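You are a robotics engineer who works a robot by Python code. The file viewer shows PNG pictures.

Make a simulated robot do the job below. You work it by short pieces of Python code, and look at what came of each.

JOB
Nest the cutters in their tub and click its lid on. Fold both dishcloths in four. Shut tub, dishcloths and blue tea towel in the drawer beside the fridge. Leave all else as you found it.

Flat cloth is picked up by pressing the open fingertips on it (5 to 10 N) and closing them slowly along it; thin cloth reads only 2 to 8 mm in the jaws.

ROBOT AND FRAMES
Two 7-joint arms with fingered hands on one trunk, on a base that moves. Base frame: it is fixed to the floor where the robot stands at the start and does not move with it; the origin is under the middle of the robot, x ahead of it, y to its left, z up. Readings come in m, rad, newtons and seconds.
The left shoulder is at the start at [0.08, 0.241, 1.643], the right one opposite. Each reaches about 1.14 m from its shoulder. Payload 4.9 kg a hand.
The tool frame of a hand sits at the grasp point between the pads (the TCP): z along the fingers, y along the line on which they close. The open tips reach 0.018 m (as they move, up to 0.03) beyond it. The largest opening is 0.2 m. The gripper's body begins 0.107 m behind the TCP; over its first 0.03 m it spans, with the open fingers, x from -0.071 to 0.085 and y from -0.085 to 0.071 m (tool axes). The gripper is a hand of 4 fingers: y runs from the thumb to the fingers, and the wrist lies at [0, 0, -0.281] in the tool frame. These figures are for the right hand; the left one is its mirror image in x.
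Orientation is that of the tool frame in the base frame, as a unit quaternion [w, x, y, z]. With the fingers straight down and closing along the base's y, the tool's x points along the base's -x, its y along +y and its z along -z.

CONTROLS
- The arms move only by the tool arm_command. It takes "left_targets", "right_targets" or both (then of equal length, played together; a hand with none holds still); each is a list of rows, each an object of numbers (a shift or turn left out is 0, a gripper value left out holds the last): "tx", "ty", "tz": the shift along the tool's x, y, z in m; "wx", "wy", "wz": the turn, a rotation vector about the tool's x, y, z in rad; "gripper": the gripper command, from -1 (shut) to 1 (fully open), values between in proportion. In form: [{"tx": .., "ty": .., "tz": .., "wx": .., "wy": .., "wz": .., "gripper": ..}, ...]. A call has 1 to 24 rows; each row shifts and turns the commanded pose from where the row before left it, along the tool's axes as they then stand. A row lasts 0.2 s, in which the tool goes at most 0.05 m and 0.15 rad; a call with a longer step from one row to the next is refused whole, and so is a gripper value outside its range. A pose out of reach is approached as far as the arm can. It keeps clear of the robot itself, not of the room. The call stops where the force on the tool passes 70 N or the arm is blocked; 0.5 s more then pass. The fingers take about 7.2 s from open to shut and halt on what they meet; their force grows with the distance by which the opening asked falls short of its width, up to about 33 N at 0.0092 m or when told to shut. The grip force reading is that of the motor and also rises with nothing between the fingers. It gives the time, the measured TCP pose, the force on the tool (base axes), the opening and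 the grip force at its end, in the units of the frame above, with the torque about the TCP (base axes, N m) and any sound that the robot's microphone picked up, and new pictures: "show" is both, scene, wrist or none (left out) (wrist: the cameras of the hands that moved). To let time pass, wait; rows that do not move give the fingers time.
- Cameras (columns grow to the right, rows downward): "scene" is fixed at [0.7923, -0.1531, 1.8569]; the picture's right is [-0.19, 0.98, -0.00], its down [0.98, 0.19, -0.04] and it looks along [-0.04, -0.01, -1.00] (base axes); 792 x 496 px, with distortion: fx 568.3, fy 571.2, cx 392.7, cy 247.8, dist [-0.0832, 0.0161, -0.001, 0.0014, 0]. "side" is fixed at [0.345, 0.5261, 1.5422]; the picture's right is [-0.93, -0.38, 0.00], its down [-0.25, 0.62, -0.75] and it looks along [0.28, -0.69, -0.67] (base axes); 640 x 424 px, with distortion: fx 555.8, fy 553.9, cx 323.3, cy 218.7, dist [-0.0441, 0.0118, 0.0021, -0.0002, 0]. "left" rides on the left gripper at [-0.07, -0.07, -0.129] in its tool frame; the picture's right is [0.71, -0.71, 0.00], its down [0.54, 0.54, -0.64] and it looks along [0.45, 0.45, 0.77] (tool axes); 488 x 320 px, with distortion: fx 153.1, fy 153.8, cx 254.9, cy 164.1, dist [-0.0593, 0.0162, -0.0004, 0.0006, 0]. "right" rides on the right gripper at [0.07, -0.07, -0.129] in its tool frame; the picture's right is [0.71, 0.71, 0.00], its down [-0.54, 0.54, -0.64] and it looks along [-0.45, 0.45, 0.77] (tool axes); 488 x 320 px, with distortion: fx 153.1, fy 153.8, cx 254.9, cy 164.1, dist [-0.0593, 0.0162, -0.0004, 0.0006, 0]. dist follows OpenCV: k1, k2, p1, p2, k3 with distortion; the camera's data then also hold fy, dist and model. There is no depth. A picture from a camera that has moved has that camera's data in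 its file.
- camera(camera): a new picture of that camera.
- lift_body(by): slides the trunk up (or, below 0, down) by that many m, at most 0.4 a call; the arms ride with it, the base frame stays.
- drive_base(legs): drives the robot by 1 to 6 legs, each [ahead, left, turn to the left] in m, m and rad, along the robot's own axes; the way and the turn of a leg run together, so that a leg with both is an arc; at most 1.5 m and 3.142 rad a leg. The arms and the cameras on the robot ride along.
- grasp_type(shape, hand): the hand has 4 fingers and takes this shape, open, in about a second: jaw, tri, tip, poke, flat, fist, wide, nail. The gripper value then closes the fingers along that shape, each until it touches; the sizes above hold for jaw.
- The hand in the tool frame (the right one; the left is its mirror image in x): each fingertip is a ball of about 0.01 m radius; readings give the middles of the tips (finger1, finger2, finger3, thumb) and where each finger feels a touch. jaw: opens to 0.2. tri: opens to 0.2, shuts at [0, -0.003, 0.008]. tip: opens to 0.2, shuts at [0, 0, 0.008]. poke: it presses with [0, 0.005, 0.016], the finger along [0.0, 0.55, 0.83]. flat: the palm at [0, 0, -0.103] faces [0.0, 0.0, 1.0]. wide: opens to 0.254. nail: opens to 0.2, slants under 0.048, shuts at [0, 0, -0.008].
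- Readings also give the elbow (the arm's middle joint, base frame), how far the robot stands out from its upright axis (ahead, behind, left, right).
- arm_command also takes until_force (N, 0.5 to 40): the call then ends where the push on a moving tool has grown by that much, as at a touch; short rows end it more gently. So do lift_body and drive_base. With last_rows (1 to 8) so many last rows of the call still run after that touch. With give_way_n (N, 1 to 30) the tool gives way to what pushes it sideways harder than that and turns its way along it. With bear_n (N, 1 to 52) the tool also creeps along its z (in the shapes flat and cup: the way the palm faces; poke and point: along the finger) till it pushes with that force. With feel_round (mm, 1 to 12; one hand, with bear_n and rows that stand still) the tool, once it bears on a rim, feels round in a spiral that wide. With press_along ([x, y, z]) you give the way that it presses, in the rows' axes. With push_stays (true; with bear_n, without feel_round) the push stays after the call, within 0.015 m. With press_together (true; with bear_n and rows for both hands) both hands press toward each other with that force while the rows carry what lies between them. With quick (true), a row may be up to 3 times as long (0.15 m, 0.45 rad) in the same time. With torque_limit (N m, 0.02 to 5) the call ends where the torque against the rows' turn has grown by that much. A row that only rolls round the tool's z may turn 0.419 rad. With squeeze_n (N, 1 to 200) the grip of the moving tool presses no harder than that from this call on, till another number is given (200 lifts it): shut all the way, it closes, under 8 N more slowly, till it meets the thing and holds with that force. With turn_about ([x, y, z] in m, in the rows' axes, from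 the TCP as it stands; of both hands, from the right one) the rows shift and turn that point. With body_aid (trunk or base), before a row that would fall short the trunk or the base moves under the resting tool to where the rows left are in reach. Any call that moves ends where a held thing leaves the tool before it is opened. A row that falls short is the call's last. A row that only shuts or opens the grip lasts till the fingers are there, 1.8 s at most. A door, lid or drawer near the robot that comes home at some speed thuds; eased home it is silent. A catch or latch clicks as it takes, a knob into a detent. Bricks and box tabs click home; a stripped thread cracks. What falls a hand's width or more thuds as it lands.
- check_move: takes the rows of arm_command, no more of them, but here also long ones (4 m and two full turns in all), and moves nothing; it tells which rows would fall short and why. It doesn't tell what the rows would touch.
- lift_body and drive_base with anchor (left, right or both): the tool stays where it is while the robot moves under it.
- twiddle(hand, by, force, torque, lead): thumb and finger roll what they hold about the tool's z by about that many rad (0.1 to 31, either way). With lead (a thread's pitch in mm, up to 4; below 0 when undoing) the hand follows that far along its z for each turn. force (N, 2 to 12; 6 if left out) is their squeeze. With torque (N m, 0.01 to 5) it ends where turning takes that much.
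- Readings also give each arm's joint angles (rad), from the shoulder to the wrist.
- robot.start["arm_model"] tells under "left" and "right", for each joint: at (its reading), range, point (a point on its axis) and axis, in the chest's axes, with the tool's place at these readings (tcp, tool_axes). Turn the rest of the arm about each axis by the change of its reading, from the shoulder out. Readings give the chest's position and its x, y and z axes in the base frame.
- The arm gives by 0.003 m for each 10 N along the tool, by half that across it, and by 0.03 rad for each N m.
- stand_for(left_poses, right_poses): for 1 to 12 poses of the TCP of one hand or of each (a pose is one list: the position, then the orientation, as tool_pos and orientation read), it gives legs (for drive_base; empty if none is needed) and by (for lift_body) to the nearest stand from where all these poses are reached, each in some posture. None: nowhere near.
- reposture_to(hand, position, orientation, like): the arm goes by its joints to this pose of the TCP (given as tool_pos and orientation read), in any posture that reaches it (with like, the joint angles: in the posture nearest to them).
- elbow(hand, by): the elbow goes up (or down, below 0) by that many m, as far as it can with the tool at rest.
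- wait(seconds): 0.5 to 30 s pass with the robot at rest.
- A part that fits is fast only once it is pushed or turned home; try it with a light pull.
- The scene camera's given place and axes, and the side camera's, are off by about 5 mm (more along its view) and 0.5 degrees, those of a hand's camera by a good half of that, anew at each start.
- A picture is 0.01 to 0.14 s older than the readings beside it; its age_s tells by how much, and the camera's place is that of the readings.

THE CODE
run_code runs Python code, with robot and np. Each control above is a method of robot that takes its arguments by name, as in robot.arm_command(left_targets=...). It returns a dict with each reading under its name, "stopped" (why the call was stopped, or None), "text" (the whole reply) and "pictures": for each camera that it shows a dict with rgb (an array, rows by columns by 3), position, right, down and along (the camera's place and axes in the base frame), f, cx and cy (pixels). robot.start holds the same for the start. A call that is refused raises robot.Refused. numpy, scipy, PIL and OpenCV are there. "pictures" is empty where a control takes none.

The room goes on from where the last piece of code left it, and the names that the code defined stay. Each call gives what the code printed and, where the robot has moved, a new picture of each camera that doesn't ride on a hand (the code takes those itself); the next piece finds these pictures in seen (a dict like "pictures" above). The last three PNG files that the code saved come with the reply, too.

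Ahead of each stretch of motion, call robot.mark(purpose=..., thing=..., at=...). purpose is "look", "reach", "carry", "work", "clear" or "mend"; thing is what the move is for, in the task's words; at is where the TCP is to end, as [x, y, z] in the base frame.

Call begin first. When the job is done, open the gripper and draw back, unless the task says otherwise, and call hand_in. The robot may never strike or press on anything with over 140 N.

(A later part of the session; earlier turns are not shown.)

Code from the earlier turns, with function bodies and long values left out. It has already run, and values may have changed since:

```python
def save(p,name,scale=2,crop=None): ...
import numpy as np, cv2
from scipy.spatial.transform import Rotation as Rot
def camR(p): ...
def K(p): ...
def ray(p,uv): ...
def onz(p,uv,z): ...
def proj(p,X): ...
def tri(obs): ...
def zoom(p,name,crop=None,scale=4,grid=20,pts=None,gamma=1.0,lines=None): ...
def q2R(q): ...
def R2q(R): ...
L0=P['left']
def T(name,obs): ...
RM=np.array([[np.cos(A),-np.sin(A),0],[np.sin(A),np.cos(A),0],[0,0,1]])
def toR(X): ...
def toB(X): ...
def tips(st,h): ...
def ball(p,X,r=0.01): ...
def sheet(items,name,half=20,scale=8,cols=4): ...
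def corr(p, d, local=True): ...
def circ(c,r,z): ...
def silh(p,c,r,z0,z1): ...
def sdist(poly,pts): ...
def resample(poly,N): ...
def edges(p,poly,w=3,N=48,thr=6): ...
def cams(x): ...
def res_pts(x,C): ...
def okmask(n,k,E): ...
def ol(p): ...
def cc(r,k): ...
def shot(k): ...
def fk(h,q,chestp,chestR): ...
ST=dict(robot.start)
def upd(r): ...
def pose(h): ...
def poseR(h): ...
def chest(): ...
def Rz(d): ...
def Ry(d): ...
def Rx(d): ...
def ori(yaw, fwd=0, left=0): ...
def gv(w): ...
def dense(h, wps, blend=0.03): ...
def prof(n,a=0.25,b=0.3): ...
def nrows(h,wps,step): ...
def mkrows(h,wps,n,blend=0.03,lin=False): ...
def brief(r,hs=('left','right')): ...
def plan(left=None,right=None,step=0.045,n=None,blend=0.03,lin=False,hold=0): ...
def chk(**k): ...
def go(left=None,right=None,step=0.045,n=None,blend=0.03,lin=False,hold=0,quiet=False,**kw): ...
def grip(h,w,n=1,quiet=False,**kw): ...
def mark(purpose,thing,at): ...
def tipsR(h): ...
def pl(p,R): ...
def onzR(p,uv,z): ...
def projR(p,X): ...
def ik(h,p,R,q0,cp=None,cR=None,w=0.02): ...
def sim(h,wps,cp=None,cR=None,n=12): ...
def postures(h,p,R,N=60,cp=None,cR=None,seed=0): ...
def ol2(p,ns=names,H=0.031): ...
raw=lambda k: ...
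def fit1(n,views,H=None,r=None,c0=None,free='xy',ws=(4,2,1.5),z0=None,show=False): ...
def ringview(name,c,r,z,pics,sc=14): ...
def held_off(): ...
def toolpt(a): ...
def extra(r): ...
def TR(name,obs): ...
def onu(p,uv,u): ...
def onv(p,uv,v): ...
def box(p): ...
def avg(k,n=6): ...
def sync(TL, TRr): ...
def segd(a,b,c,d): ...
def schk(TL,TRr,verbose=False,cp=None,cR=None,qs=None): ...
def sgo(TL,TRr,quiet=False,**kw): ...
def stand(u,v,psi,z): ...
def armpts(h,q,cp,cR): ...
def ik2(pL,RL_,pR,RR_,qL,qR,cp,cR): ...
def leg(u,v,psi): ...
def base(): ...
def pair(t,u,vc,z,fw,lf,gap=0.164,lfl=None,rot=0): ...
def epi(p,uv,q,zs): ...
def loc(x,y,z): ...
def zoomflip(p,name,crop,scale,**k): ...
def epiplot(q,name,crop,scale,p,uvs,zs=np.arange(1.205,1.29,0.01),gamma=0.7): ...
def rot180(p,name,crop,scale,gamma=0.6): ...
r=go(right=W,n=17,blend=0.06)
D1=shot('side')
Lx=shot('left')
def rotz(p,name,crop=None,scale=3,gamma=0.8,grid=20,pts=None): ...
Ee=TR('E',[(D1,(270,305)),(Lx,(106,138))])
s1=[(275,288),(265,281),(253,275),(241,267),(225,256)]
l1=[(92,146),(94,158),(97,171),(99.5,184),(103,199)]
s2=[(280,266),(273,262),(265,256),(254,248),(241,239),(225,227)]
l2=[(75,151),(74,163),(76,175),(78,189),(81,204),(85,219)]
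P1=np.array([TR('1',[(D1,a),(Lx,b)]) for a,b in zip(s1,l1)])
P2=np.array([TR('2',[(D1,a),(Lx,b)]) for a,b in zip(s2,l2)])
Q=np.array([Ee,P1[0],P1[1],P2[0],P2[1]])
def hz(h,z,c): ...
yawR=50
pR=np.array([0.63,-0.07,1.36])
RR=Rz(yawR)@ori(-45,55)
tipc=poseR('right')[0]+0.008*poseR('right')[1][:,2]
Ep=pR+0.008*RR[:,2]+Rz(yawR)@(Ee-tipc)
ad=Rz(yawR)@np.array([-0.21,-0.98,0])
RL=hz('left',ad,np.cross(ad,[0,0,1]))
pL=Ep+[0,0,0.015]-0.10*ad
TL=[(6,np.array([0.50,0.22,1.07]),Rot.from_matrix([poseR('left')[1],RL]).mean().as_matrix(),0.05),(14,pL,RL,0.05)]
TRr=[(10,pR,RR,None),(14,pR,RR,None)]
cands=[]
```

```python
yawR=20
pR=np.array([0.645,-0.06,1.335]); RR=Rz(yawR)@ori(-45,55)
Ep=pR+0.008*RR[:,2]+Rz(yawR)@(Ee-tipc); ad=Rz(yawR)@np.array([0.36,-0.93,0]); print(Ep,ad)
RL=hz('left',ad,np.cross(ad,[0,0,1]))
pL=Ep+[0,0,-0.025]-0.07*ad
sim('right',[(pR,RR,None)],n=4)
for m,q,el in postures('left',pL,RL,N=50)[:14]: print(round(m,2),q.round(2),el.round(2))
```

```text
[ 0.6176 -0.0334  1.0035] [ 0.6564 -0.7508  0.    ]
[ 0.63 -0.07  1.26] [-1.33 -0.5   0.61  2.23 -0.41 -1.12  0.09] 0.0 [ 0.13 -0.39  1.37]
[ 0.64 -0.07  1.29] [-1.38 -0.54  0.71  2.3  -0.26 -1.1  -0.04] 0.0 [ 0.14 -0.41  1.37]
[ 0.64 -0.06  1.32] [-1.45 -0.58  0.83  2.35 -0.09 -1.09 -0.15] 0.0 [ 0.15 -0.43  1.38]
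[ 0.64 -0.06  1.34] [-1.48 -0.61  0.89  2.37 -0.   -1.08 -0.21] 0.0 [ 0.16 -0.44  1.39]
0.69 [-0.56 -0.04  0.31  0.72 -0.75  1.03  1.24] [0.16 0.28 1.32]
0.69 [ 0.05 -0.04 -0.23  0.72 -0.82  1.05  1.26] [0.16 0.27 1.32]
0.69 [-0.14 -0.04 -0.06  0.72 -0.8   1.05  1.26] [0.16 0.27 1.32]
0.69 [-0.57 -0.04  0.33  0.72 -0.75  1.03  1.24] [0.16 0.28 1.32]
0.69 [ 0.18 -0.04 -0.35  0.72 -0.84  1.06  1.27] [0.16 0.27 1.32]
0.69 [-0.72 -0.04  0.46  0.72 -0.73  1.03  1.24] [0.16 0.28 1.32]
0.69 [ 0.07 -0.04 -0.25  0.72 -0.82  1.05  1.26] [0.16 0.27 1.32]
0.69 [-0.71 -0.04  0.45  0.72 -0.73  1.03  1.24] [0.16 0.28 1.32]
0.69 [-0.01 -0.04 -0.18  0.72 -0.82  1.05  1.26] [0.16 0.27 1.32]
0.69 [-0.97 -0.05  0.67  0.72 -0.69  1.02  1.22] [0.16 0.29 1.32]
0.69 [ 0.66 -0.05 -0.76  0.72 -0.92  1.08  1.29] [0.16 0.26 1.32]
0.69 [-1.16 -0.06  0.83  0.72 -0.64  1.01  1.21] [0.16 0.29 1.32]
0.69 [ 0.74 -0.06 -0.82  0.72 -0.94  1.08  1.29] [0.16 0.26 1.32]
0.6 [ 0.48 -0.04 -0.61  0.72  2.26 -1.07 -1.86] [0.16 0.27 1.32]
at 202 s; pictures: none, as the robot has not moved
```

```python
pR=np.array([0.645,-0.06,1.37]); 
Ep=pR+0.008*RR[:,2]+Rz(yawR)@(Ee-tipc)
pL=Ep+[0,0,-0.01]-0.10*ad; print(Ep,pL)
q0=np.array(ST['left_joint angles'])
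def jpath(h,q0,q1,n=8):
    for s in np.linspace(0,1,n+1):
        q=q0+(q1-q0)*s; a,b,J=fk(h,q,*chest()); print(round(s,2),'tcp',toR(a).round(2),'z',toR(b[:,2]).round(2),'wr',toR(J[5]).round(2),'el',toR(J[3]).round(2))
for like in ([0.5,0.0,-0.7,1.0,-0.9,1.05,1.27],[0.0,0.0,-0.2,1.0,-0.8,1.05,1.27],[0.5,0.0,-0.6,1.0,2.26,-1.07,-1.86]):
    q1,e,el=ik('left',pL,RL,np.array(like)); print(q1.round(2),e); jpath('left',q0,q1)
```

```text
[ 0.6176 -0.0334  1.0385] [0.552  0.0417 1.0285]
[ 0.47 -0.24 -0.34  1.09 -1.23  1.1   1.54] 0.0002354443257003399
0.0 tcp [0.49 0.31 1.05] z [ 0.26 -0.   -0.97] wr [0.42 0.31 1.32] el [0.15 0.6  1.45]
0.12 tcp [0.69 0.25 1.13] z [ 0.63 -0.13 -0.76] wr [0.51 0.29 1.34] el [0.2  0.55 1.42]
0.25 tcp [0.82 0.21 1.22] z [ 0.86 -0.22 -0.47] wr [0.57 0.27 1.35] el [0.23 0.5  1.39]
0.38 tcp [0.88 0.18 1.3 ] z [ 0.94 -0.27 -0.19] wr [0.62 0.26 1.35] el [0.24 0.44 1.37]
0.5 tcp [0.9  0.17 1.33] z [ 0.95 -0.31  0.01] wr [0.64 0.26 1.32] el [0.24 0.38 1.35]
0.62 tcp [0.88 0.15 1.3 ] z [ 0.92 -0.37  0.11] wr [0.62 0.25 1.27] el [0.22 0.33 1.33]
0.75 tcp [0.82 0.12 1.23] z [ 0.88 -0.47  0.12] wr [0.58 0.25 1.19] el [0.19 0.29 1.33]
0.88 tcp [0.71 0.08 1.13] z [ 0.79 -0.6   0.07] wr [0.49 0.25 1.11] el [0.14 0.25 1.32]
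1.0 tcp [0.55 0.04 1.03] z [ 0.66 -0.75  0.  ] wr [0.37 0.25 1.03] el [0.08 0.23 1.33]
[-0.03 -0.22 -0.06  1.09 -1.01  0.99  1.48] 0.00015827575606805412
0.0 tcp [0.49 0.31 1.05] z [ 0.26 -0.   -0.97] wr [0.42 0.31 1.32] el [0.15 0.6  1.45]
0.12 tcp [0.69 0.23 1.14] z [ 0.63 -0.16 -0.76] wr [0.52 0.27 1.35] el [0.22 0.55 1.42]
0.25 tcp [0.82 0.16 1.24] z [ 0.84 -0.28 -0.47] wr [0.59 0.24 1.37] el [0.26 0.49 1.39]
0.38 tcp [0.89 0.11 1.32] z [ 0.92 -0.35 -0.19] wr [0.63 0.21 1.37] el [0.28 0.42 1.37]
0.5 tcp [0.91 0.08 1.35] z [ 0.92 -0.39  0.01] wr [0.65 0.19 1.35] el [0.27 0.36 1.35]
0.62 tcp [0.88 0.06 1.32] z [ 0.9  -0.43  0.11] wr [0.63 0.18 1.28] el [0.24 0.31 1.34]
0.75 tcp [0.82 0.04 1.24] z [ 0.85 -0.51  0.13] wr [0.58 0.18 1.2 ] el [0.2  0.28 1.33]
0.88 tcp [0.71 0.03 1.13] z [ 0.78 -0.62  0.09] wr [0.49 0.2  1.11] el [0.14 0.27 1.32]
1.0 tcp [0.55 0.04 1.03] z [ 0.66 -0.75  0.  ] wr [0.37 0.25 1.03] el [0.08 0.28 1.33]
[ 0.44 -0.24 -0.33  1.09  1.93 -1.09 -1.61] 0.00022378464341671524
0.0 tcp [0.49 0.31 1.05] z [ 0.26 -0.   -0.97] wr [0.42 0.31 1.32] el [0.15 0.6  1.45]
0.12 tcp [0.58 0.24 1.07] z [ 0.25 -0.16 -0.95] wr [0.51 0.29 1.34] el [0.2  0.55 1.42]
0.25 tcp [0.64 0.16 1.1 ] z [ 0.23 -0.37 -0.9 ] wr [0.58 0.27 1.36] el [0.23 0.5  1.39]
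0.38 tcp [0.68 0.09 1.13] z [ 0.2  -0.59 -0.78] wr [0.62 0.26 1.35] el [0.25 0.44 1.37]
0.5 tcp [0.69 0.03 1.16] z [ 0.19 -0.78 -0.6 ] wr [0.64 0.25 1.32] el [0.24 0.38 1.35]
0.62 tcp [ 0.69 -0.    1.16] z [ 0.23 -0.9  -0.38] wr [0.63 0.25 1.27] el [0.22 0.33 1.33]
0.75 tcp [ 0.67 -0.02  1.15] z [ 0.32 -0.93 -0.16] wr [0.58 0.25 1.19] el [0.19 0.29 1.33]
0.88 tcp [ 0.63 -0.    1.1 ] z [ 0.48 -0.88 -0.02] wr [0.49 0.25 1.11] el [0.14 0.25 1.32]
1.0 tcp [0.55 0.04 1.03] z [ 0.66 -0.75  0.  ] wr [0.37 0.25 1.03] el [0.08 0.24 1.33]
at 202 s; pictures: none, as the robot has not moved
```

```python
cands=[]
allp=[(k,v) for k,v in list(globals().items()) if isinstance(v,dict) and 'rgb' in v and 'along' in v]
allp+=[('start_'+k,v) for k,v in robot.start['pictures'].items()]
for k,v in allp:
    if v['rgb'].shape[0]!=320: continue
    al=toR(v['along']); o=toR(v['position']); X=np.array([-0.5,0.25,0.0]); d=(X-o)/np.linalg.norm(X-o)
    cands.append((round(float(np.degrees(np.arccos(al@d))),0),k,o.round(2),al.round(2),np.round(projR(v,X))))
for c in sorted(cands,key=lambda c:c[0])[:10]: print(c)
print(robot.start['text'][:1500])
```

```text
(29.0, 'L0', array([ 0.73, -0.05,  1.22]), array([-0.36,  0.53, -0.76]), array([338., 158.]))
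(29.0, 'start_left', array([ 0.73, -0.05,  1.22]), array([-0.36,  0.53, -0.76]), array([338., 158.]))
(64.0, 'R0', array([ 0.33, -0.47,  1.14]), array([ 0.53,  0.36, -0.77]), array([501., -57.]))
(64.0, 'start_right', array([ 0.33, -0.47,  1.14]), array([ 0.53,  0.36, -0.77]), array([501., -57.]))
(66.0, 'R2', array([ 0.51, -0.35,  1.06]), array([ 0.44,  0.46, -0.77]), array([562., -77.]))
(67.0, 'Ln', array([0.05, 0.7 , 1.13]), array([ 0.64, -0.  , -0.77]), array([  95., -245.]))
(68.0, 'Rn', array([0.07, 0.49, 1.12]), array([ 0.63,  0.07, -0.77]), array([ 122., -284.]))
(72.0, 'L5', array([-0.04,  0.55,  1.17]), array([ 0.77,  0.  , -0.64]), array([  35., -736.]))
(72.0, 'L4b', array([-0.04,  0.55,  1.17]), array([ 0.77,  0.  , -0.64]), array([  35., -736.]))
(72.0, 'L6', array([-0.04,  0.55,  1.17]), array([ 0.77,  0.  , -0.64]), array([  36., -736.]))
time_s: 0.0
left_tool_pos: [0.6616, 0.1568, 1.09]
left_orientation: [-0.001, 0.0, 1.0, 0.0]
left_contact_force: [0.0, 0.0, 0.0]
left_ft_torque: [0.0, 0.0, 0.0]
left_grip_width: 0.1999
left_gripper_force: 0.0
left_shape: jaw
left_fingertips: [[-0.1099, 0.0004, 0.0079], [-0.0004, 0.1096, 0.0083], [0.109, -0.0004, 0.0085], [-0.0009, -0.1099, 0.008]]
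left_joint angles: [-1.031, 0.82, 1.456, 1.658, -0.822, -1.714, 1.047]
left_elbow: [0.285, -0.021, 1.341]
right_tool_pos: [0.4853, -0.3311, 1.0091]
right_orientation: [-0.001, 0.001, 1.0, 0.0]
right_contact_force: [0.0, 0.0, 0.0]
right_ft_torque: [0.0, 0.0, 0.0]
right_grip_width: 0.1999
right_gripper_force: 0.1
right_shape: jaw
right_fingertips: [[0.1098, 0.0004, 0.0082], [0.0003, 0.1088, 0.0084], [-0.1087, -0.0002, 0.0078], [0.0003, -0.1097, 0.0091]]
right_joint angles: [-1.508, -0.635, 1.201, 1.984, 0.59, -1.698, -1.098]
right_elbow: [0.103, -0.496, 1.274]
trunk travel left (down, up): [-0.661, 0.179]
robot x, y, heading: [0.0049, -0.0008, -0.002]
stands out: [0.78, 0.3, 0.35, 0.59]
chest position: [0.0056, -0.0032, 1.6427]
chest axes: [[1.0, 0.0, -0.0034], [0.0, 1.0, 0.0019], [0.0034, -0.0019, 1.0]]
at 202 s; pictures: none, as the robot has not moved
```

```python
pts=[projR(L0,[-0.13+0.32*np.cos(a),0.03+0.32*np.sin(a),0]) for a in np.linspace(0,2*np.pi,24)]+[projR(L0,[u,-0.594,0]) for u in (-0.8,-0.4,0,0.4)]
zoom(L0,'a.png',scale=3,grid=40,gamma=0.8,pts=pts)
```

```text
at 202 s; pictures: a.png
```

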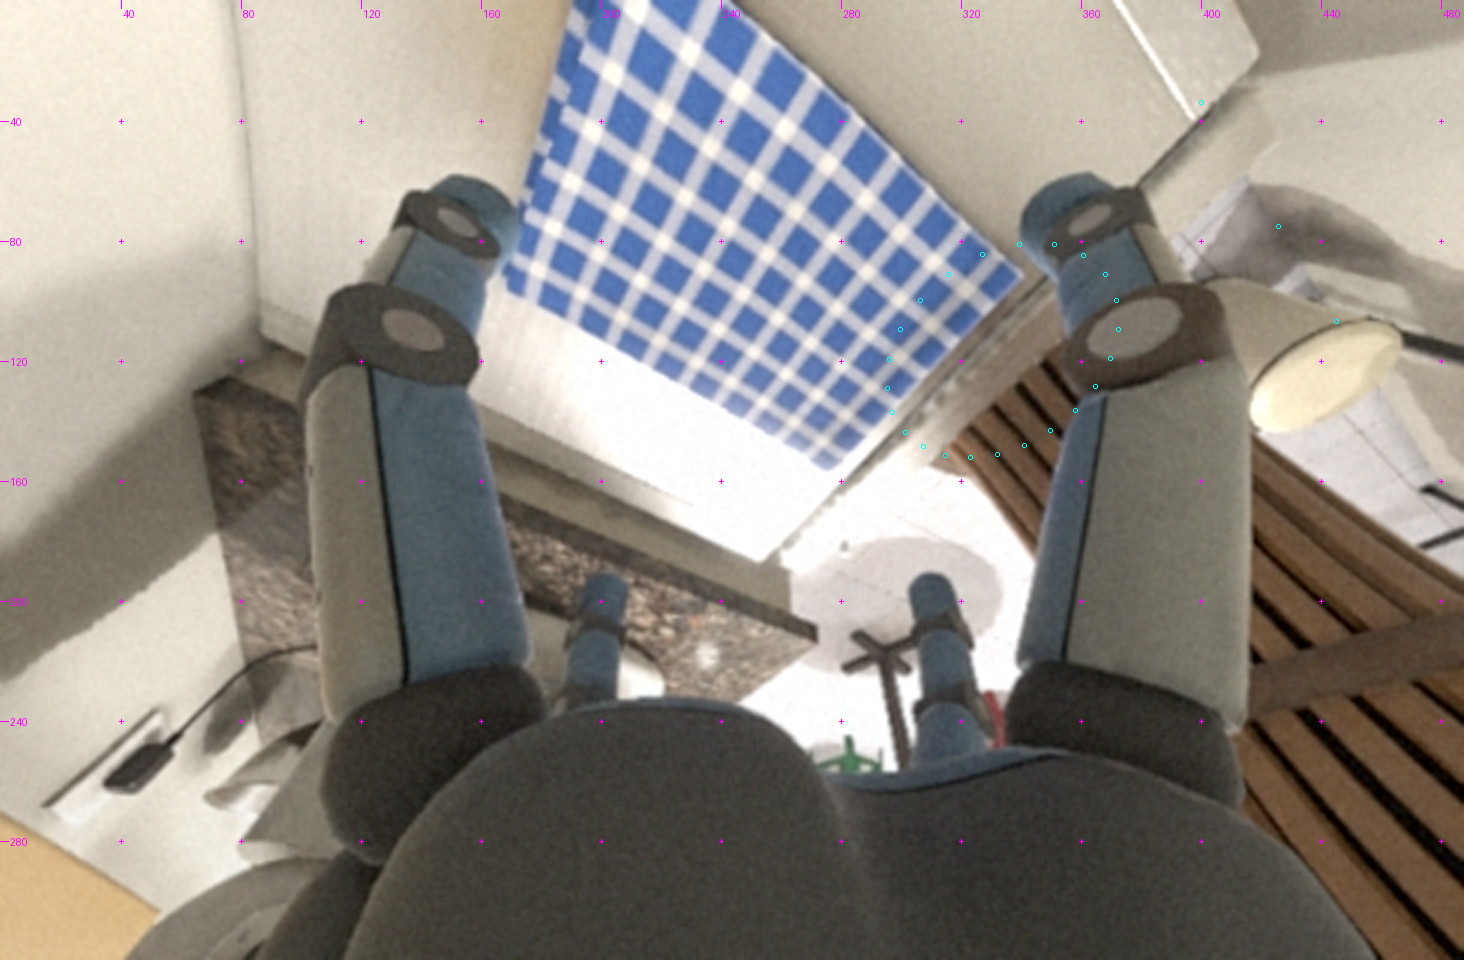

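```python
print([onzR(L0,uv,0).round(2) for uv in [(474,163),(474,182),(286,211),(281,182),(330,230),(330,170),(440,150)]])
def chest_at(u,v,psi,z):
    return toB([u,v,z]), RM@Rz(psi)
print(chest()[1].round(2), chest_at(0.06,0.035,1.1,1.772)[1].round(2))
cp,cR=chest_at(-0.11,0.035,1.1,1.68)
def anch(h,q,c0,c1,p,R,n=6):
    for s in np.linspace(0,1,n+1)[1:]:
        q,e,el=ik(h,p,R,q,c0+(c1-c0)*s,cR)
    print(h,q.round(2),round(e,3),el.round(2)); return q
qs={h:anch(h,np.array(ST[h+'_joint angles']),chest()[0],cp,*poseR(h)) for h in ('left','right')}
Rm=Rot.from_matrix([poseR('left')[1],RL]).mean().as_matrix()
TL=[(8,np.array([0.52,0.18,1.08]),Rm,0.05),(16,pL,RL,0.06)]
TRr=[(10,pR,RR,None),(16,pR,RR,None)]
schk(TL,TRr,verbose=2,cp=cp,cR=cR,qs=qs)
```

```text
[array([-1.81, -0.55,  0.  ]), array([-2.23, -0.47,  0.  ]), array([-0.69,  1.26, -0.  ]), array([-0.24,  0.85,  0.  ]), array([-1.71,  1.29,  0.  ]), array([-0.57,  0.41,  0.  ]), array([-1.3 , -0.41,  0.  ])]
[[ 0.98 -0.21  0.  ]
 [ 0.21  0.98  0.  ]
 [-0.   -0.    1.  ]] [[ 0.98 -0.21  0.  ]
 [ 0.21  0.98  0.  ]
 [ 0.    0.    1.  ]]
left [ 1.2   0.85 -1.91  1.84  0.6  -1.34  0.03] 0.0 [0.11 0.57 1.37]
right [-1.22  0.1   1.    2.02 -0.27 -1.13 -0.6 ] 0.0 [ 0.03 -0.15  1.24]
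left 16 max step 0.025 0.134
right 16 max step 0.02 0.051
min hand gap 0.385
2  [0.5  0.29 1.06] [ 1.2  0.8 -1.9  1.9  0.6 -1.3  0. ] 0.00 el [0.1  0.57 1.37] | [ 0.63 -0.07  1.25] [-1.2  0.1  1.   2.  -0.2 -1.2 -0.7] 0.00 el [ 0.03 -0.14  1.24] | 0.40
4  [0.5  0.26 1.07] [ 1.3  0.8 -1.9  1.9  0.7 -1.2  0. ] 0.00 el [0.07 0.56 1.35] | [ 0.63 -0.07  1.29] [-1.1  0.2  1.   2.1 -0.1 -1.2 -0.8] 0.00 el [ 0.04 -0.12  1.25] | 0.44
6  [0.51 0.22 1.08] [ 1.4  0.7 -1.9  1.9  0.8 -1.  -0.1] 0.00 el [0.04 0.54 1.32] | [ 0.64 -0.06  1.32] [-1.   0.3  1.   2.1 -0.  -1.3 -1. ] 0.00 el [ 0.07 -0.1   1.26] | 0.48
8  [0.52 0.18 1.08] [ 1.5  0.6 -1.9  1.8  1.  -0.8 -0.2] 0.00 el [0.01 0.52 1.3 ] | [ 0.64 -0.06  1.36] [-1.   0.3  1.   2.1  0.  -1.4 -1.2] 0.00 el [ 0.1  -0.08  1.27] | 0.48
10  [0.53 0.14 1.07] [ 1.5  0.5 -2.   1.7  1.3 -0.6 -0.4] 0.00 el [0.   0.49 1.28] | [ 0.64 -0.06  1.37] [-0.9  0.4  0.9  2.1  0.1 -1.5 -1.2] 0.00 el [ 0.11 -0.07  1.28] | 0.48
12  [0.54 0.09 1.05] [ 1.7  0.3 -2.   1.5  1.6 -0.6 -0.9] 0.00 el [-0.01  0.4   1.25] | [ 0.64 -0.06  1.37] [-0.9  0.4  0.9  2.1  0.1 -1.5 -1.2] 0.00 el [ 0.11 -0.07  1.28] | 0.44
14  [0.55 0.06 1.04] [ 1.8  0.1 -1.9  1.3  1.9 -0.8 -1.2] 0.00 el [-0.01  0.31  1.23] | [ 0.64 -0.06  1.37] [-0.9  0.4  0.9  2.1  0.1 -1.5 -1.2] 0.00 el [ 0.11 -0.07  1.28] | 0.38
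16  [0.55 0.04 1.03] [ 1.8 -0.  -1.9  1.1  1.9 -0.9 -1.3] 0.00 el [0.01 0.27 1.23] | [ 0.64 -0.06  1.37] [-0.9  0.4  0.9  2.1  0.1 -1.5 -1.2] 0.00 el [ 0.11 -0.07  1.28] | 0.34
at 202 s; pictures: none, as the robot has not moved
```

```python
mark('reach','green dishcloth',[0.62,-0.03,1.05])
r=upd(robot.drive_base(legs=[leg(-0.145,0.025,0)],anchor='both')); brief(r); extra(r); print(base())
if not r['stopped']:
    r=upd(robot.lift_body(by=1.59-ST['chest position'][2],anchor='both')); brief(r); extra(r); print(base())
print(ST['left_joint angles'],ST['right_joint angles'])
```

```text
t=206.3 stopped: None {}
  left pos [0.5019 0.3061 1.0502] F [ 0.6 -0.6  0.3] w 0.0395 gf 0.1 elb [0.101 0.532 1.448] {}
  right pos [ 0.6357 -0.0718  1.2395] F [-0.8  0.5 -0.5] w 0.0 gf 19.8 elb [-0.    -0.15   1.332] {}
['time_s: 206.3']
(array([-0.1398,  0.022 ]), np.float64(-0.2291831180523295), 1.7722)
t=210.3 stopped: None {}
  left pos [0.5019 0.306  1.0512] F [-0.3 -1.2  0.3] w 0.0395 gf 0.1 elb [0.117 0.581 1.323] {}
  right pos [ 0.6352 -0.0723  1.2409] F [-0.6 -0.3  0.3] w 0.0 gf 20.4 elb [ 0.049 -0.061  1.183] {}
['time_s: 210.3']
(array([-0.1397,  0.0221]), np.float64(-0.2291831180523295), 1.5899)
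[1.185, 0.949, -1.772, 1.951, 0.735, -1.456, 0.042] [-1.15, 0.38, 1.007, 2.056, -0.337, -1.265, -0.85]
at 211 s; pictures: scene, side
```

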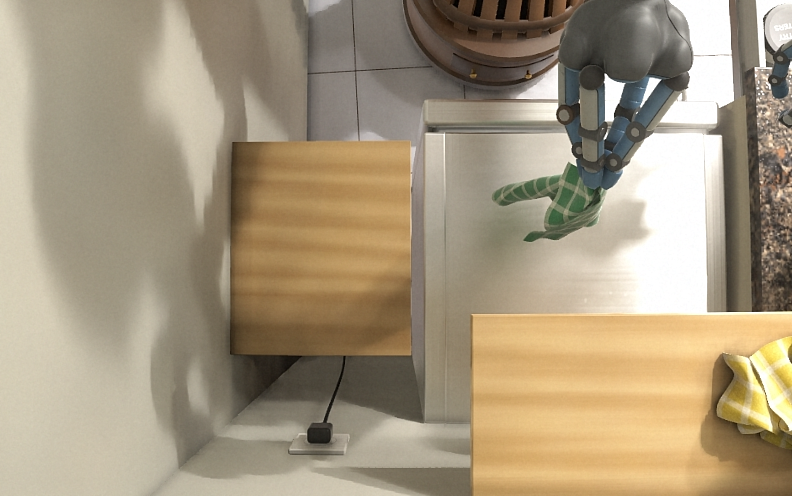

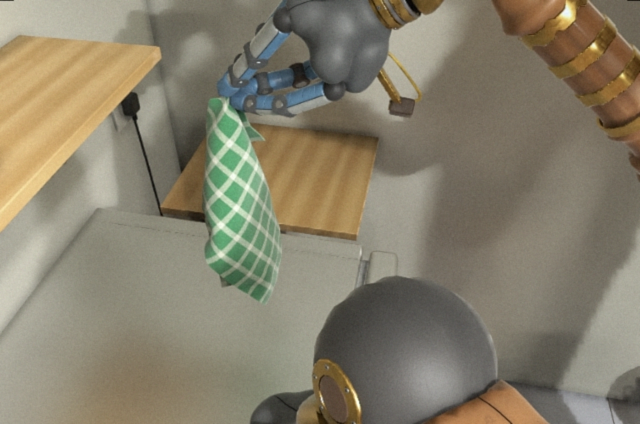

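```python
pR=np.array([0.645,-0.06,1.36])
Ep=pR+0.008*RR[:,2]+Rz(yawR)@(Ee-tipc)
pL=Ep+[0,0,-0.02]-0.075*ad; print(Ep,pL)
Rm=Rot.from_matrix([poseR('left')[1],RL]).mean().as_matrix()
TL=[(8,np.array([0.53,0.18,1.06]),Rm,0.05),(16,pL,RL,0.06)]
TRr=[(10,pR,RR,None),(16,pR,RR,None)]
schk(TL,TRr,verbose=2)
```

```text
[ 0.6176 -0.0334  1.0285] [0.5684 0.0229 1.0085]
left 16 max step 0.028 0.134
right 16 max step 0.018 0.052
min hand gap 0.386
['every row is in reach']
2  [0.5  0.29 1.05] [ 1.2  0.9 -1.8  1.9  0.8 -1.4  0. ] 0.00 el [0.11 0.58 1.31] | [ 0.64 -0.07  1.25] [-1.1  0.4  1.   2.1 -0.3 -1.3 -0.9] 0.00 el [ 0.06 -0.05  1.19] | 0.40
4  [0.51 0.26 1.06] [ 1.3  0.8 -1.7  1.9  0.8 -1.3  0. ] 0.00 el [0.08 0.57 1.28] | [ 0.64 -0.07  1.28] [-1.   0.5  1.   2.1 -0.2 -1.4 -1. ] 0.00 el [ 0.08 -0.04  1.2 ] | 0.43
6  [0.52 0.22 1.06] [ 1.4  0.7 -1.7  1.9  0.9 -1.1 -0. ] 0.00 el [0.04 0.54 1.25] | [ 0.64 -0.06  1.32] [-1.   0.5  0.9  2.1 -0.1 -1.5 -1.2] 0.00 el [ 0.11 -0.03  1.22] | 0.45
8  [0.53 0.18 1.06] [ 1.4  0.6 -1.8  1.9  1.  -0.9 -0.1] 0.00 el [0.02 0.51 1.22] | [ 0.64 -0.06  1.35] [-0.9  0.6  0.9  2.1 -0.1 -1.6 -1.3] 0.00 el [ 0.14 -0.02  1.23] | 0.44
10  [0.54 0.14 1.05] [ 1.5  0.5 -1.8  1.8  1.2 -0.8 -0.3] 0.00 el [0.   0.47 1.19] | [ 0.64 -0.06  1.36] [-0.9  0.6  0.9  2.1 -0.1 -1.6 -1.3] 0.00 el [ 0.15 -0.02  1.24] | 0.42
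12  [0.55 0.08 1.03] [ 1.5  0.3 -1.8  1.6  1.5 -0.7 -0.6] 0.00 el [-0.01  0.4   1.16] | [ 0.64 -0.06  1.36] [-0.9  0.6  0.9  2.1 -0.1 -1.6 -1.3] 0.00 el [ 0.15 -0.02  1.24] | 0.38
14  [0.56 0.04 1.02] [ 1.6  0.1 -1.7  1.4  1.7 -0.8 -1. ] 0.00 el [-0.02  0.3   1.14] | [ 0.64 -0.06  1.36] [-0.9  0.6  0.9  2.1 -0.1 -1.6 -1.3] 0.00 el [ 0.15 -0.02  1.24] | 0.33
16  [0.57 0.02 1.01] [ 1.3  0.1 -1.5  1.3  2.  -0.7 -1.2] 0.00 el [-0.    0.3   1.14] | [ 0.64 -0.06  1.36] [-0.9  0.6  0.9  2.1 -0.1 -1.6 -1.3] 0.00 el [ 0.15 -0.02  1.24] | 0.33
at 211 s; pictures: scene, side
```

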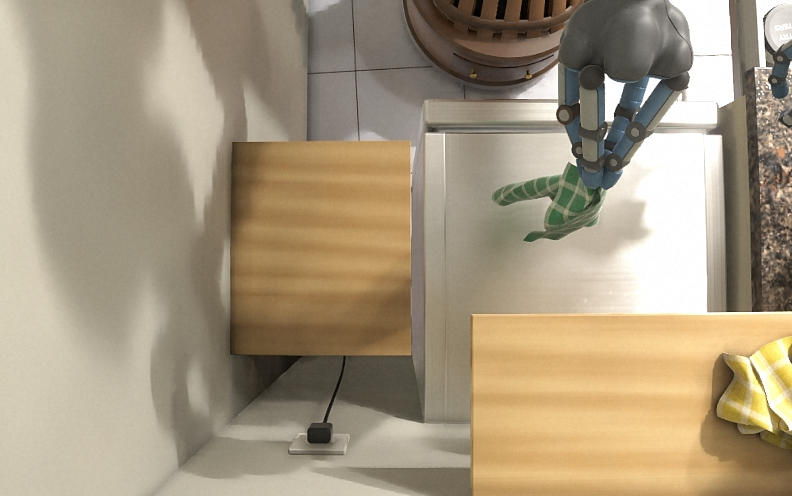

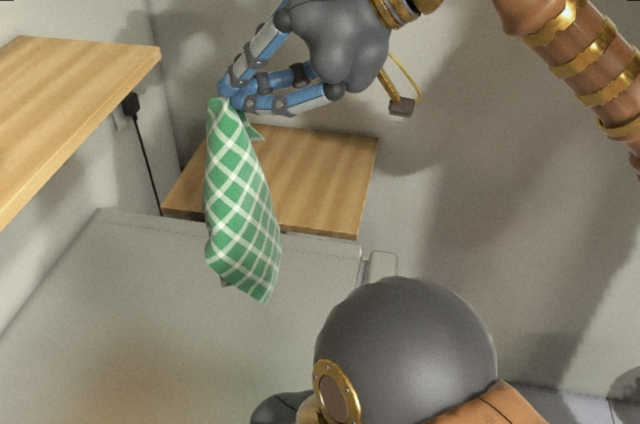

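```python
mark('reach','green dishcloth',list(pL))
r=sgo(TL,TRr); print(ST['left_joint angles'],ST['right_joint angles'])
```

```text
t=214.4 stopped: None {}
  left pos [0.5692 0.0224 1.0069] F [ 1.1 -1.4  0.9] w 0.0589 gf 0.1 elb [-0.007  0.292  1.144] {}
  right pos [ 0.6448 -0.0601  1.3589] F [-1.  -0.2 -1.2] w 0.0 gf 20.2 elb [ 0.143 -0.024  1.238] {}
[1.304, 0.079, -1.475, 1.332, 1.92, -0.728, -1.145] [-0.883, 0.611, 0.89, 2.122, -0.065, -1.614, -1.314]
at 214 s; pictures: scene, side
```

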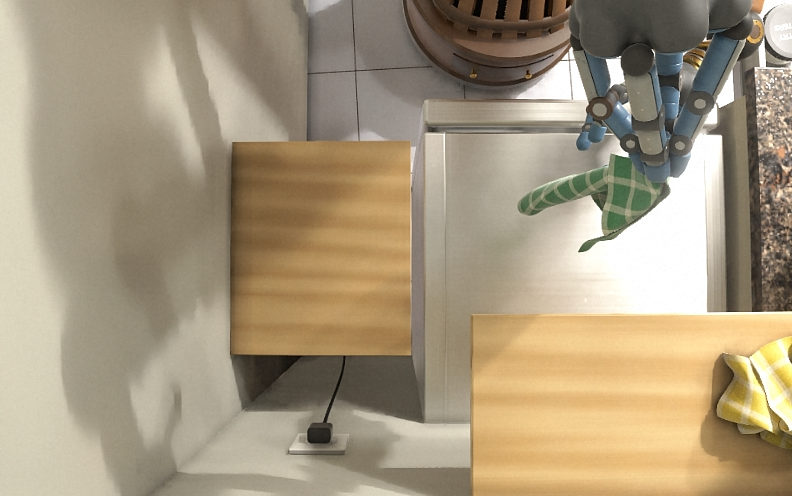

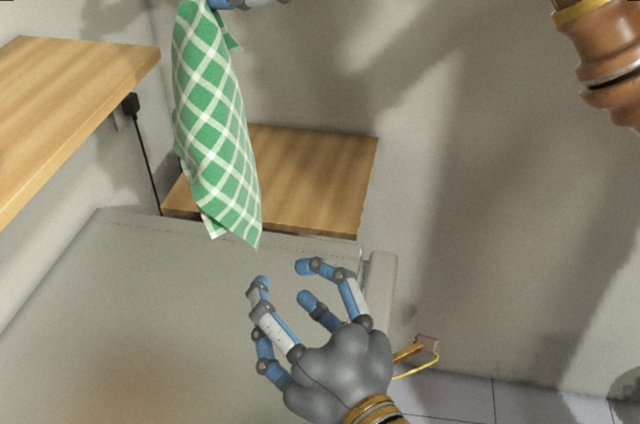

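```python
S1=shot('scene'); D1=shot('side'); Lx=shot('left')
zoom(S1,'a.png',crop=(480,100,720,260),scale=6,grid=20,gamma=0.7,pts=[projR(S1,Ep)])
zoom(D1,'b.png',crop=(160,120,380,340),scale=5,grid=20,gamma=0.8,pts=[projR(D1,Ep)])
zoom(Lx,'c.png',scale=3,grid=40,gamma=0.8,pts=[projR(Lx,Ep)])
```

```text
at 214 s; pictures: a.png, b.png, c.png
```

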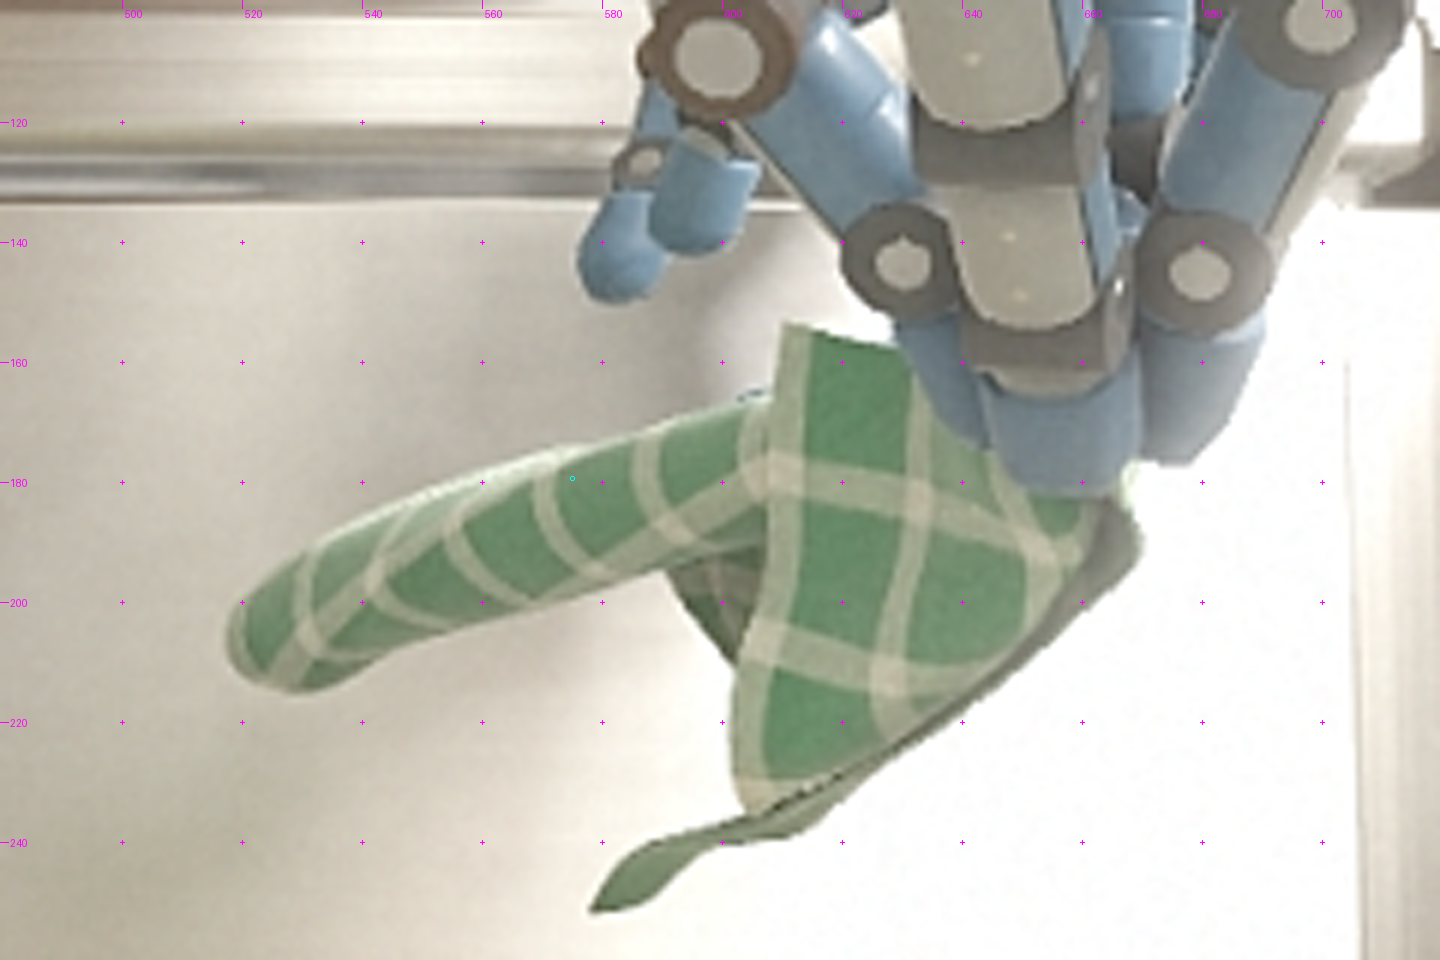

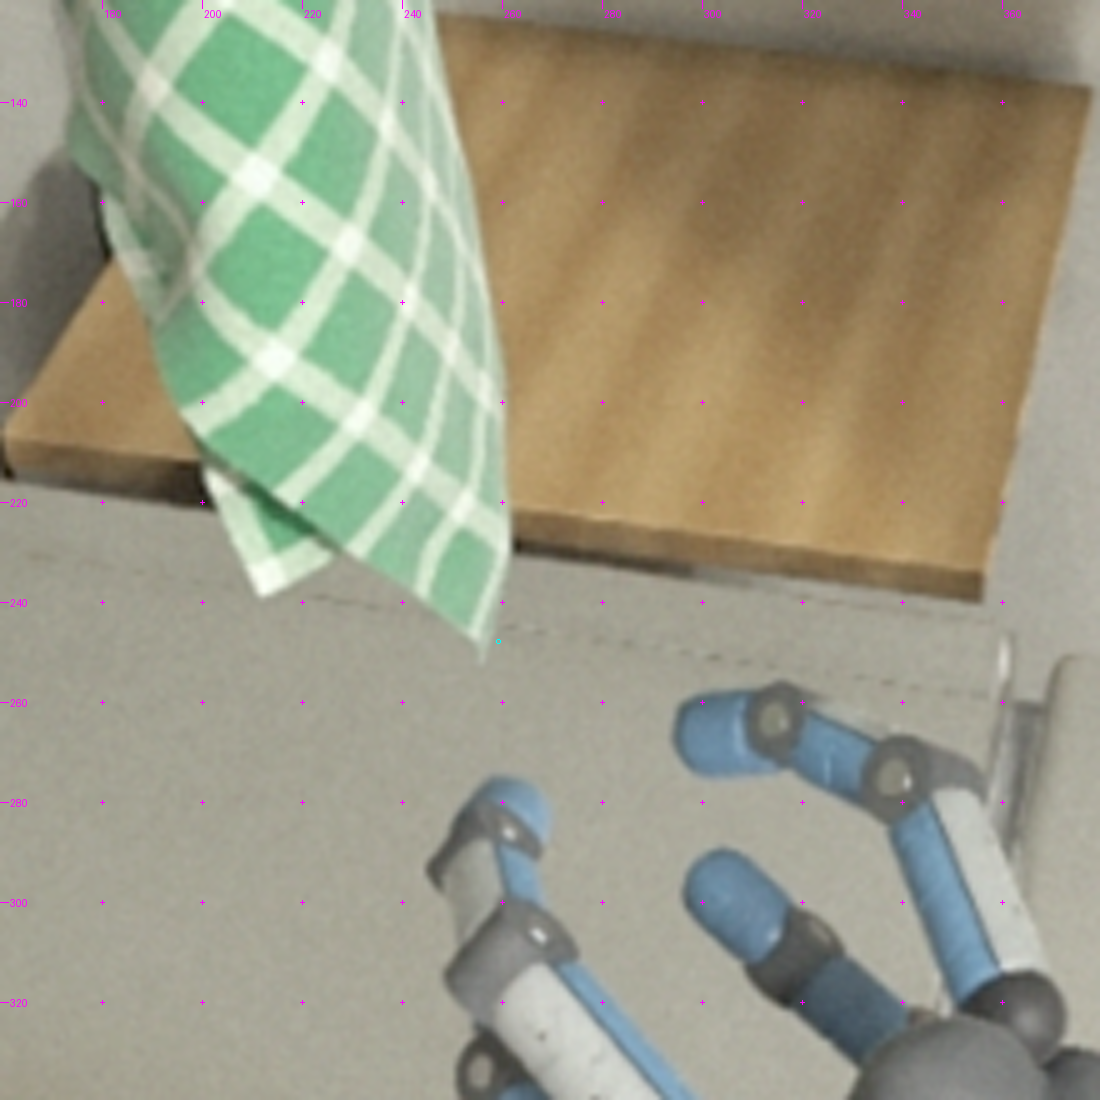

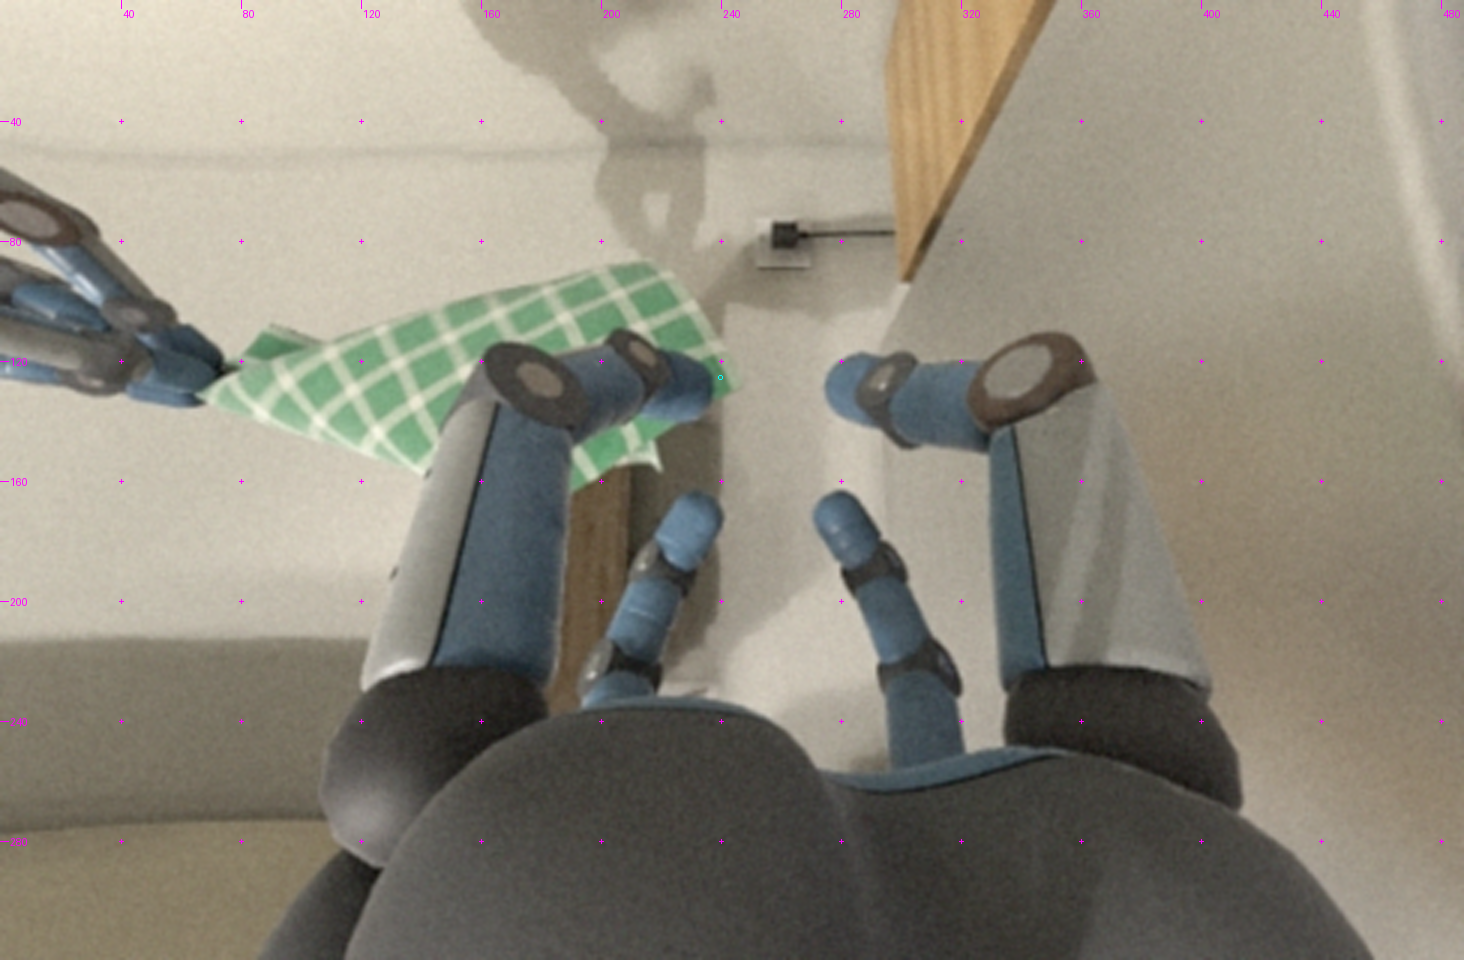

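```python
Ee2=TR('E',[(D1,(256,252)),(Lx,(245,129))]); Ff2=TR('F',[(D1,(212,239)),(Lx,(220,156))])
rot=lambda X: Ee2+Rz(yawR)@(np.array(X)-Ee)
g1=rot(onzR(D1,(0,0),0)) if 0 else None
diag=Rz(yawR)@(P1[0]-Ee); diag/=np.linalg.norm(diag); print(diag)
Pc=Ee2+0.018*diag; tcp=Pc-0.008*ad/np.linalg.norm(ad); print(Pc,tcp)
R=RL; tips=[tcp+R@np.array([0.04*a,0.04*b,0.008]) for a,b in ((1,0),(0,1),(-1,0),(0,-1))]
print(np.round(tips,3)); print(np.round([rot(x) for x in (P1[0],P1[1],P2[0],P2[1])],3))
zoom(D1,'b.png',crop=(190,180,320,310),scale=8,grid=20,gamma=0.8,pts=[projR(D1,t) for t in tips]+[projR(D1,Pc)])
zoom(Lx,'c.png',crop=(180,80,300,190),scale=9,grid=20,gamma=0.8,pts=[projR(Lx,t) for t in tips]+[projR(Lx,Pc)])
```

```text
E [ 0.6223 -0.0305  1.0217] [array([-0.3,  0.5]), array([-0.3, -0.5])]
F [0.6654 0.0003 1.0668] [array([-0.2,  0.5]), array([-0.2, -0.3])]
[-0.1258 -0.2914  0.9483]
[ 0.62   -0.0358  1.0388] [ 0.6148 -0.0297  1.0388]
[[ 0.641 -0.017  1.011]
 [ 0.641 -0.017  1.067]
 [ 0.599 -0.054  1.067]
 [ 0.599 -0.054  1.011]]
[[ 0.618 -0.04   1.053]
 [ 0.624 -0.026  1.077]
 [ 0.629 -0.068  1.066]
 [ 0.624 -0.049  1.096]]
at 214 s; pictures: b.png, c.png
```

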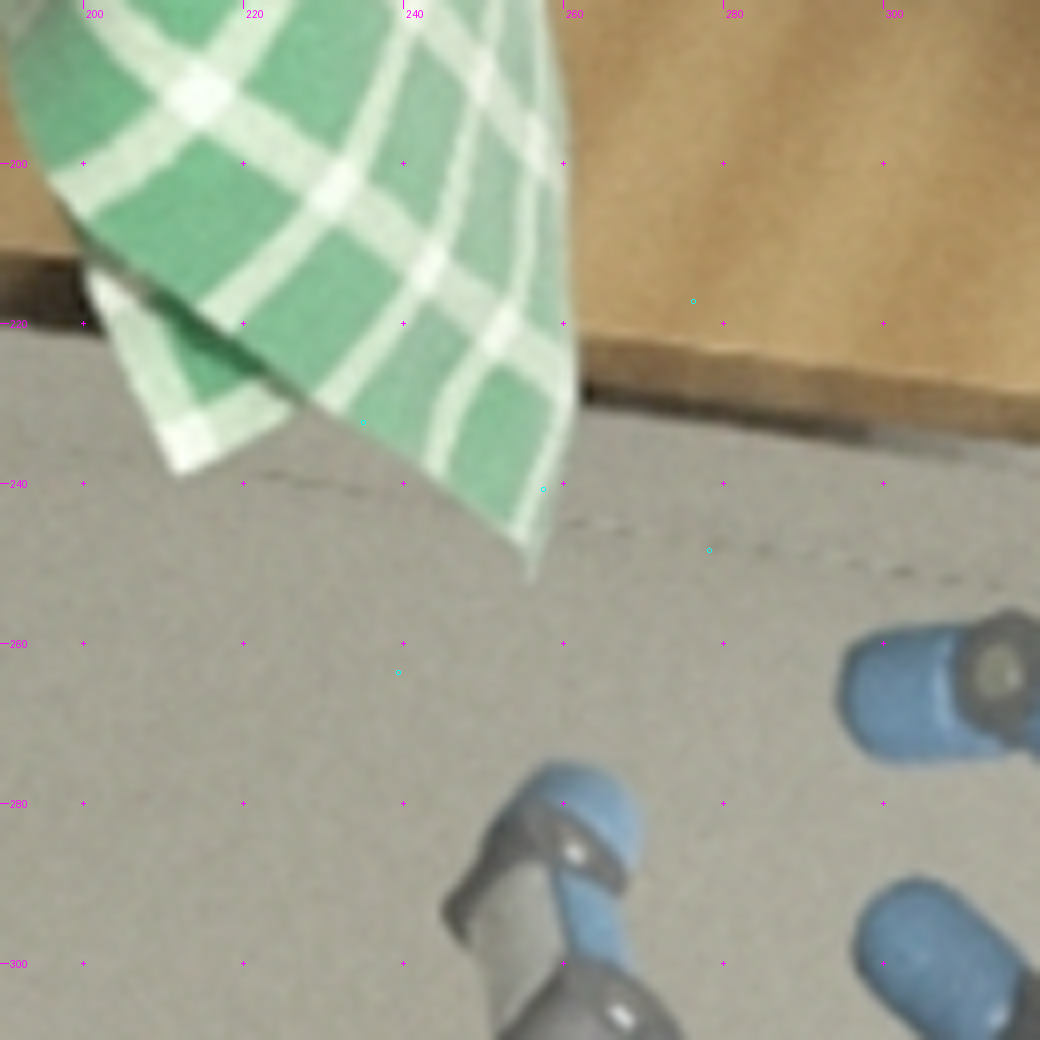

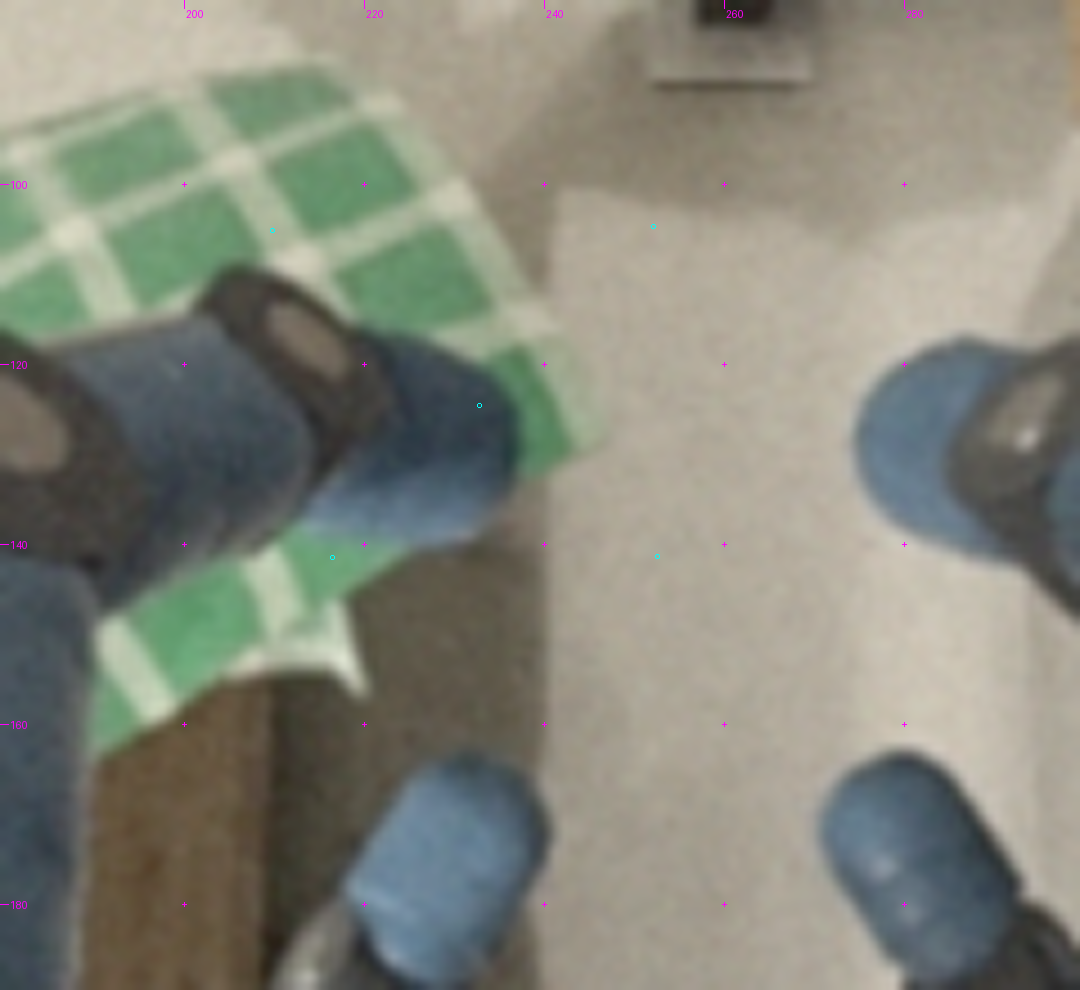

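```python
adn=ad/np.linalg.norm(ad); tcp=Ee2+0.019*diag-0.006*adn
mark('reach','green dishcloth',list(tcp))
r=go(left=[(tcp+[0,0,-0.03]-0.006*adn,RL,0.055),(tcp,RL,0.04)],n=7,blend=0.015)
D2=shot('side'); Lx2=shot('left')
zoom(D2,'a.png',crop=(190,180,320,310),scale=8,grid=20,gamma=0.8)
zoom(Lx2,'b.png',crop=(170,60,330,220),scale=6,grid=20,gamma=0.8)
```

```text
t=216.4 stopped: None {}
  left pos [ 0.6158 -0.0317  1.0398] F [ 0.7 -1.6  0.7] w 0.039 gf 0.1 elb [0.06  0.332 1.161] {}
at 217 s; pictures: scene, side, a.png, b.png
```

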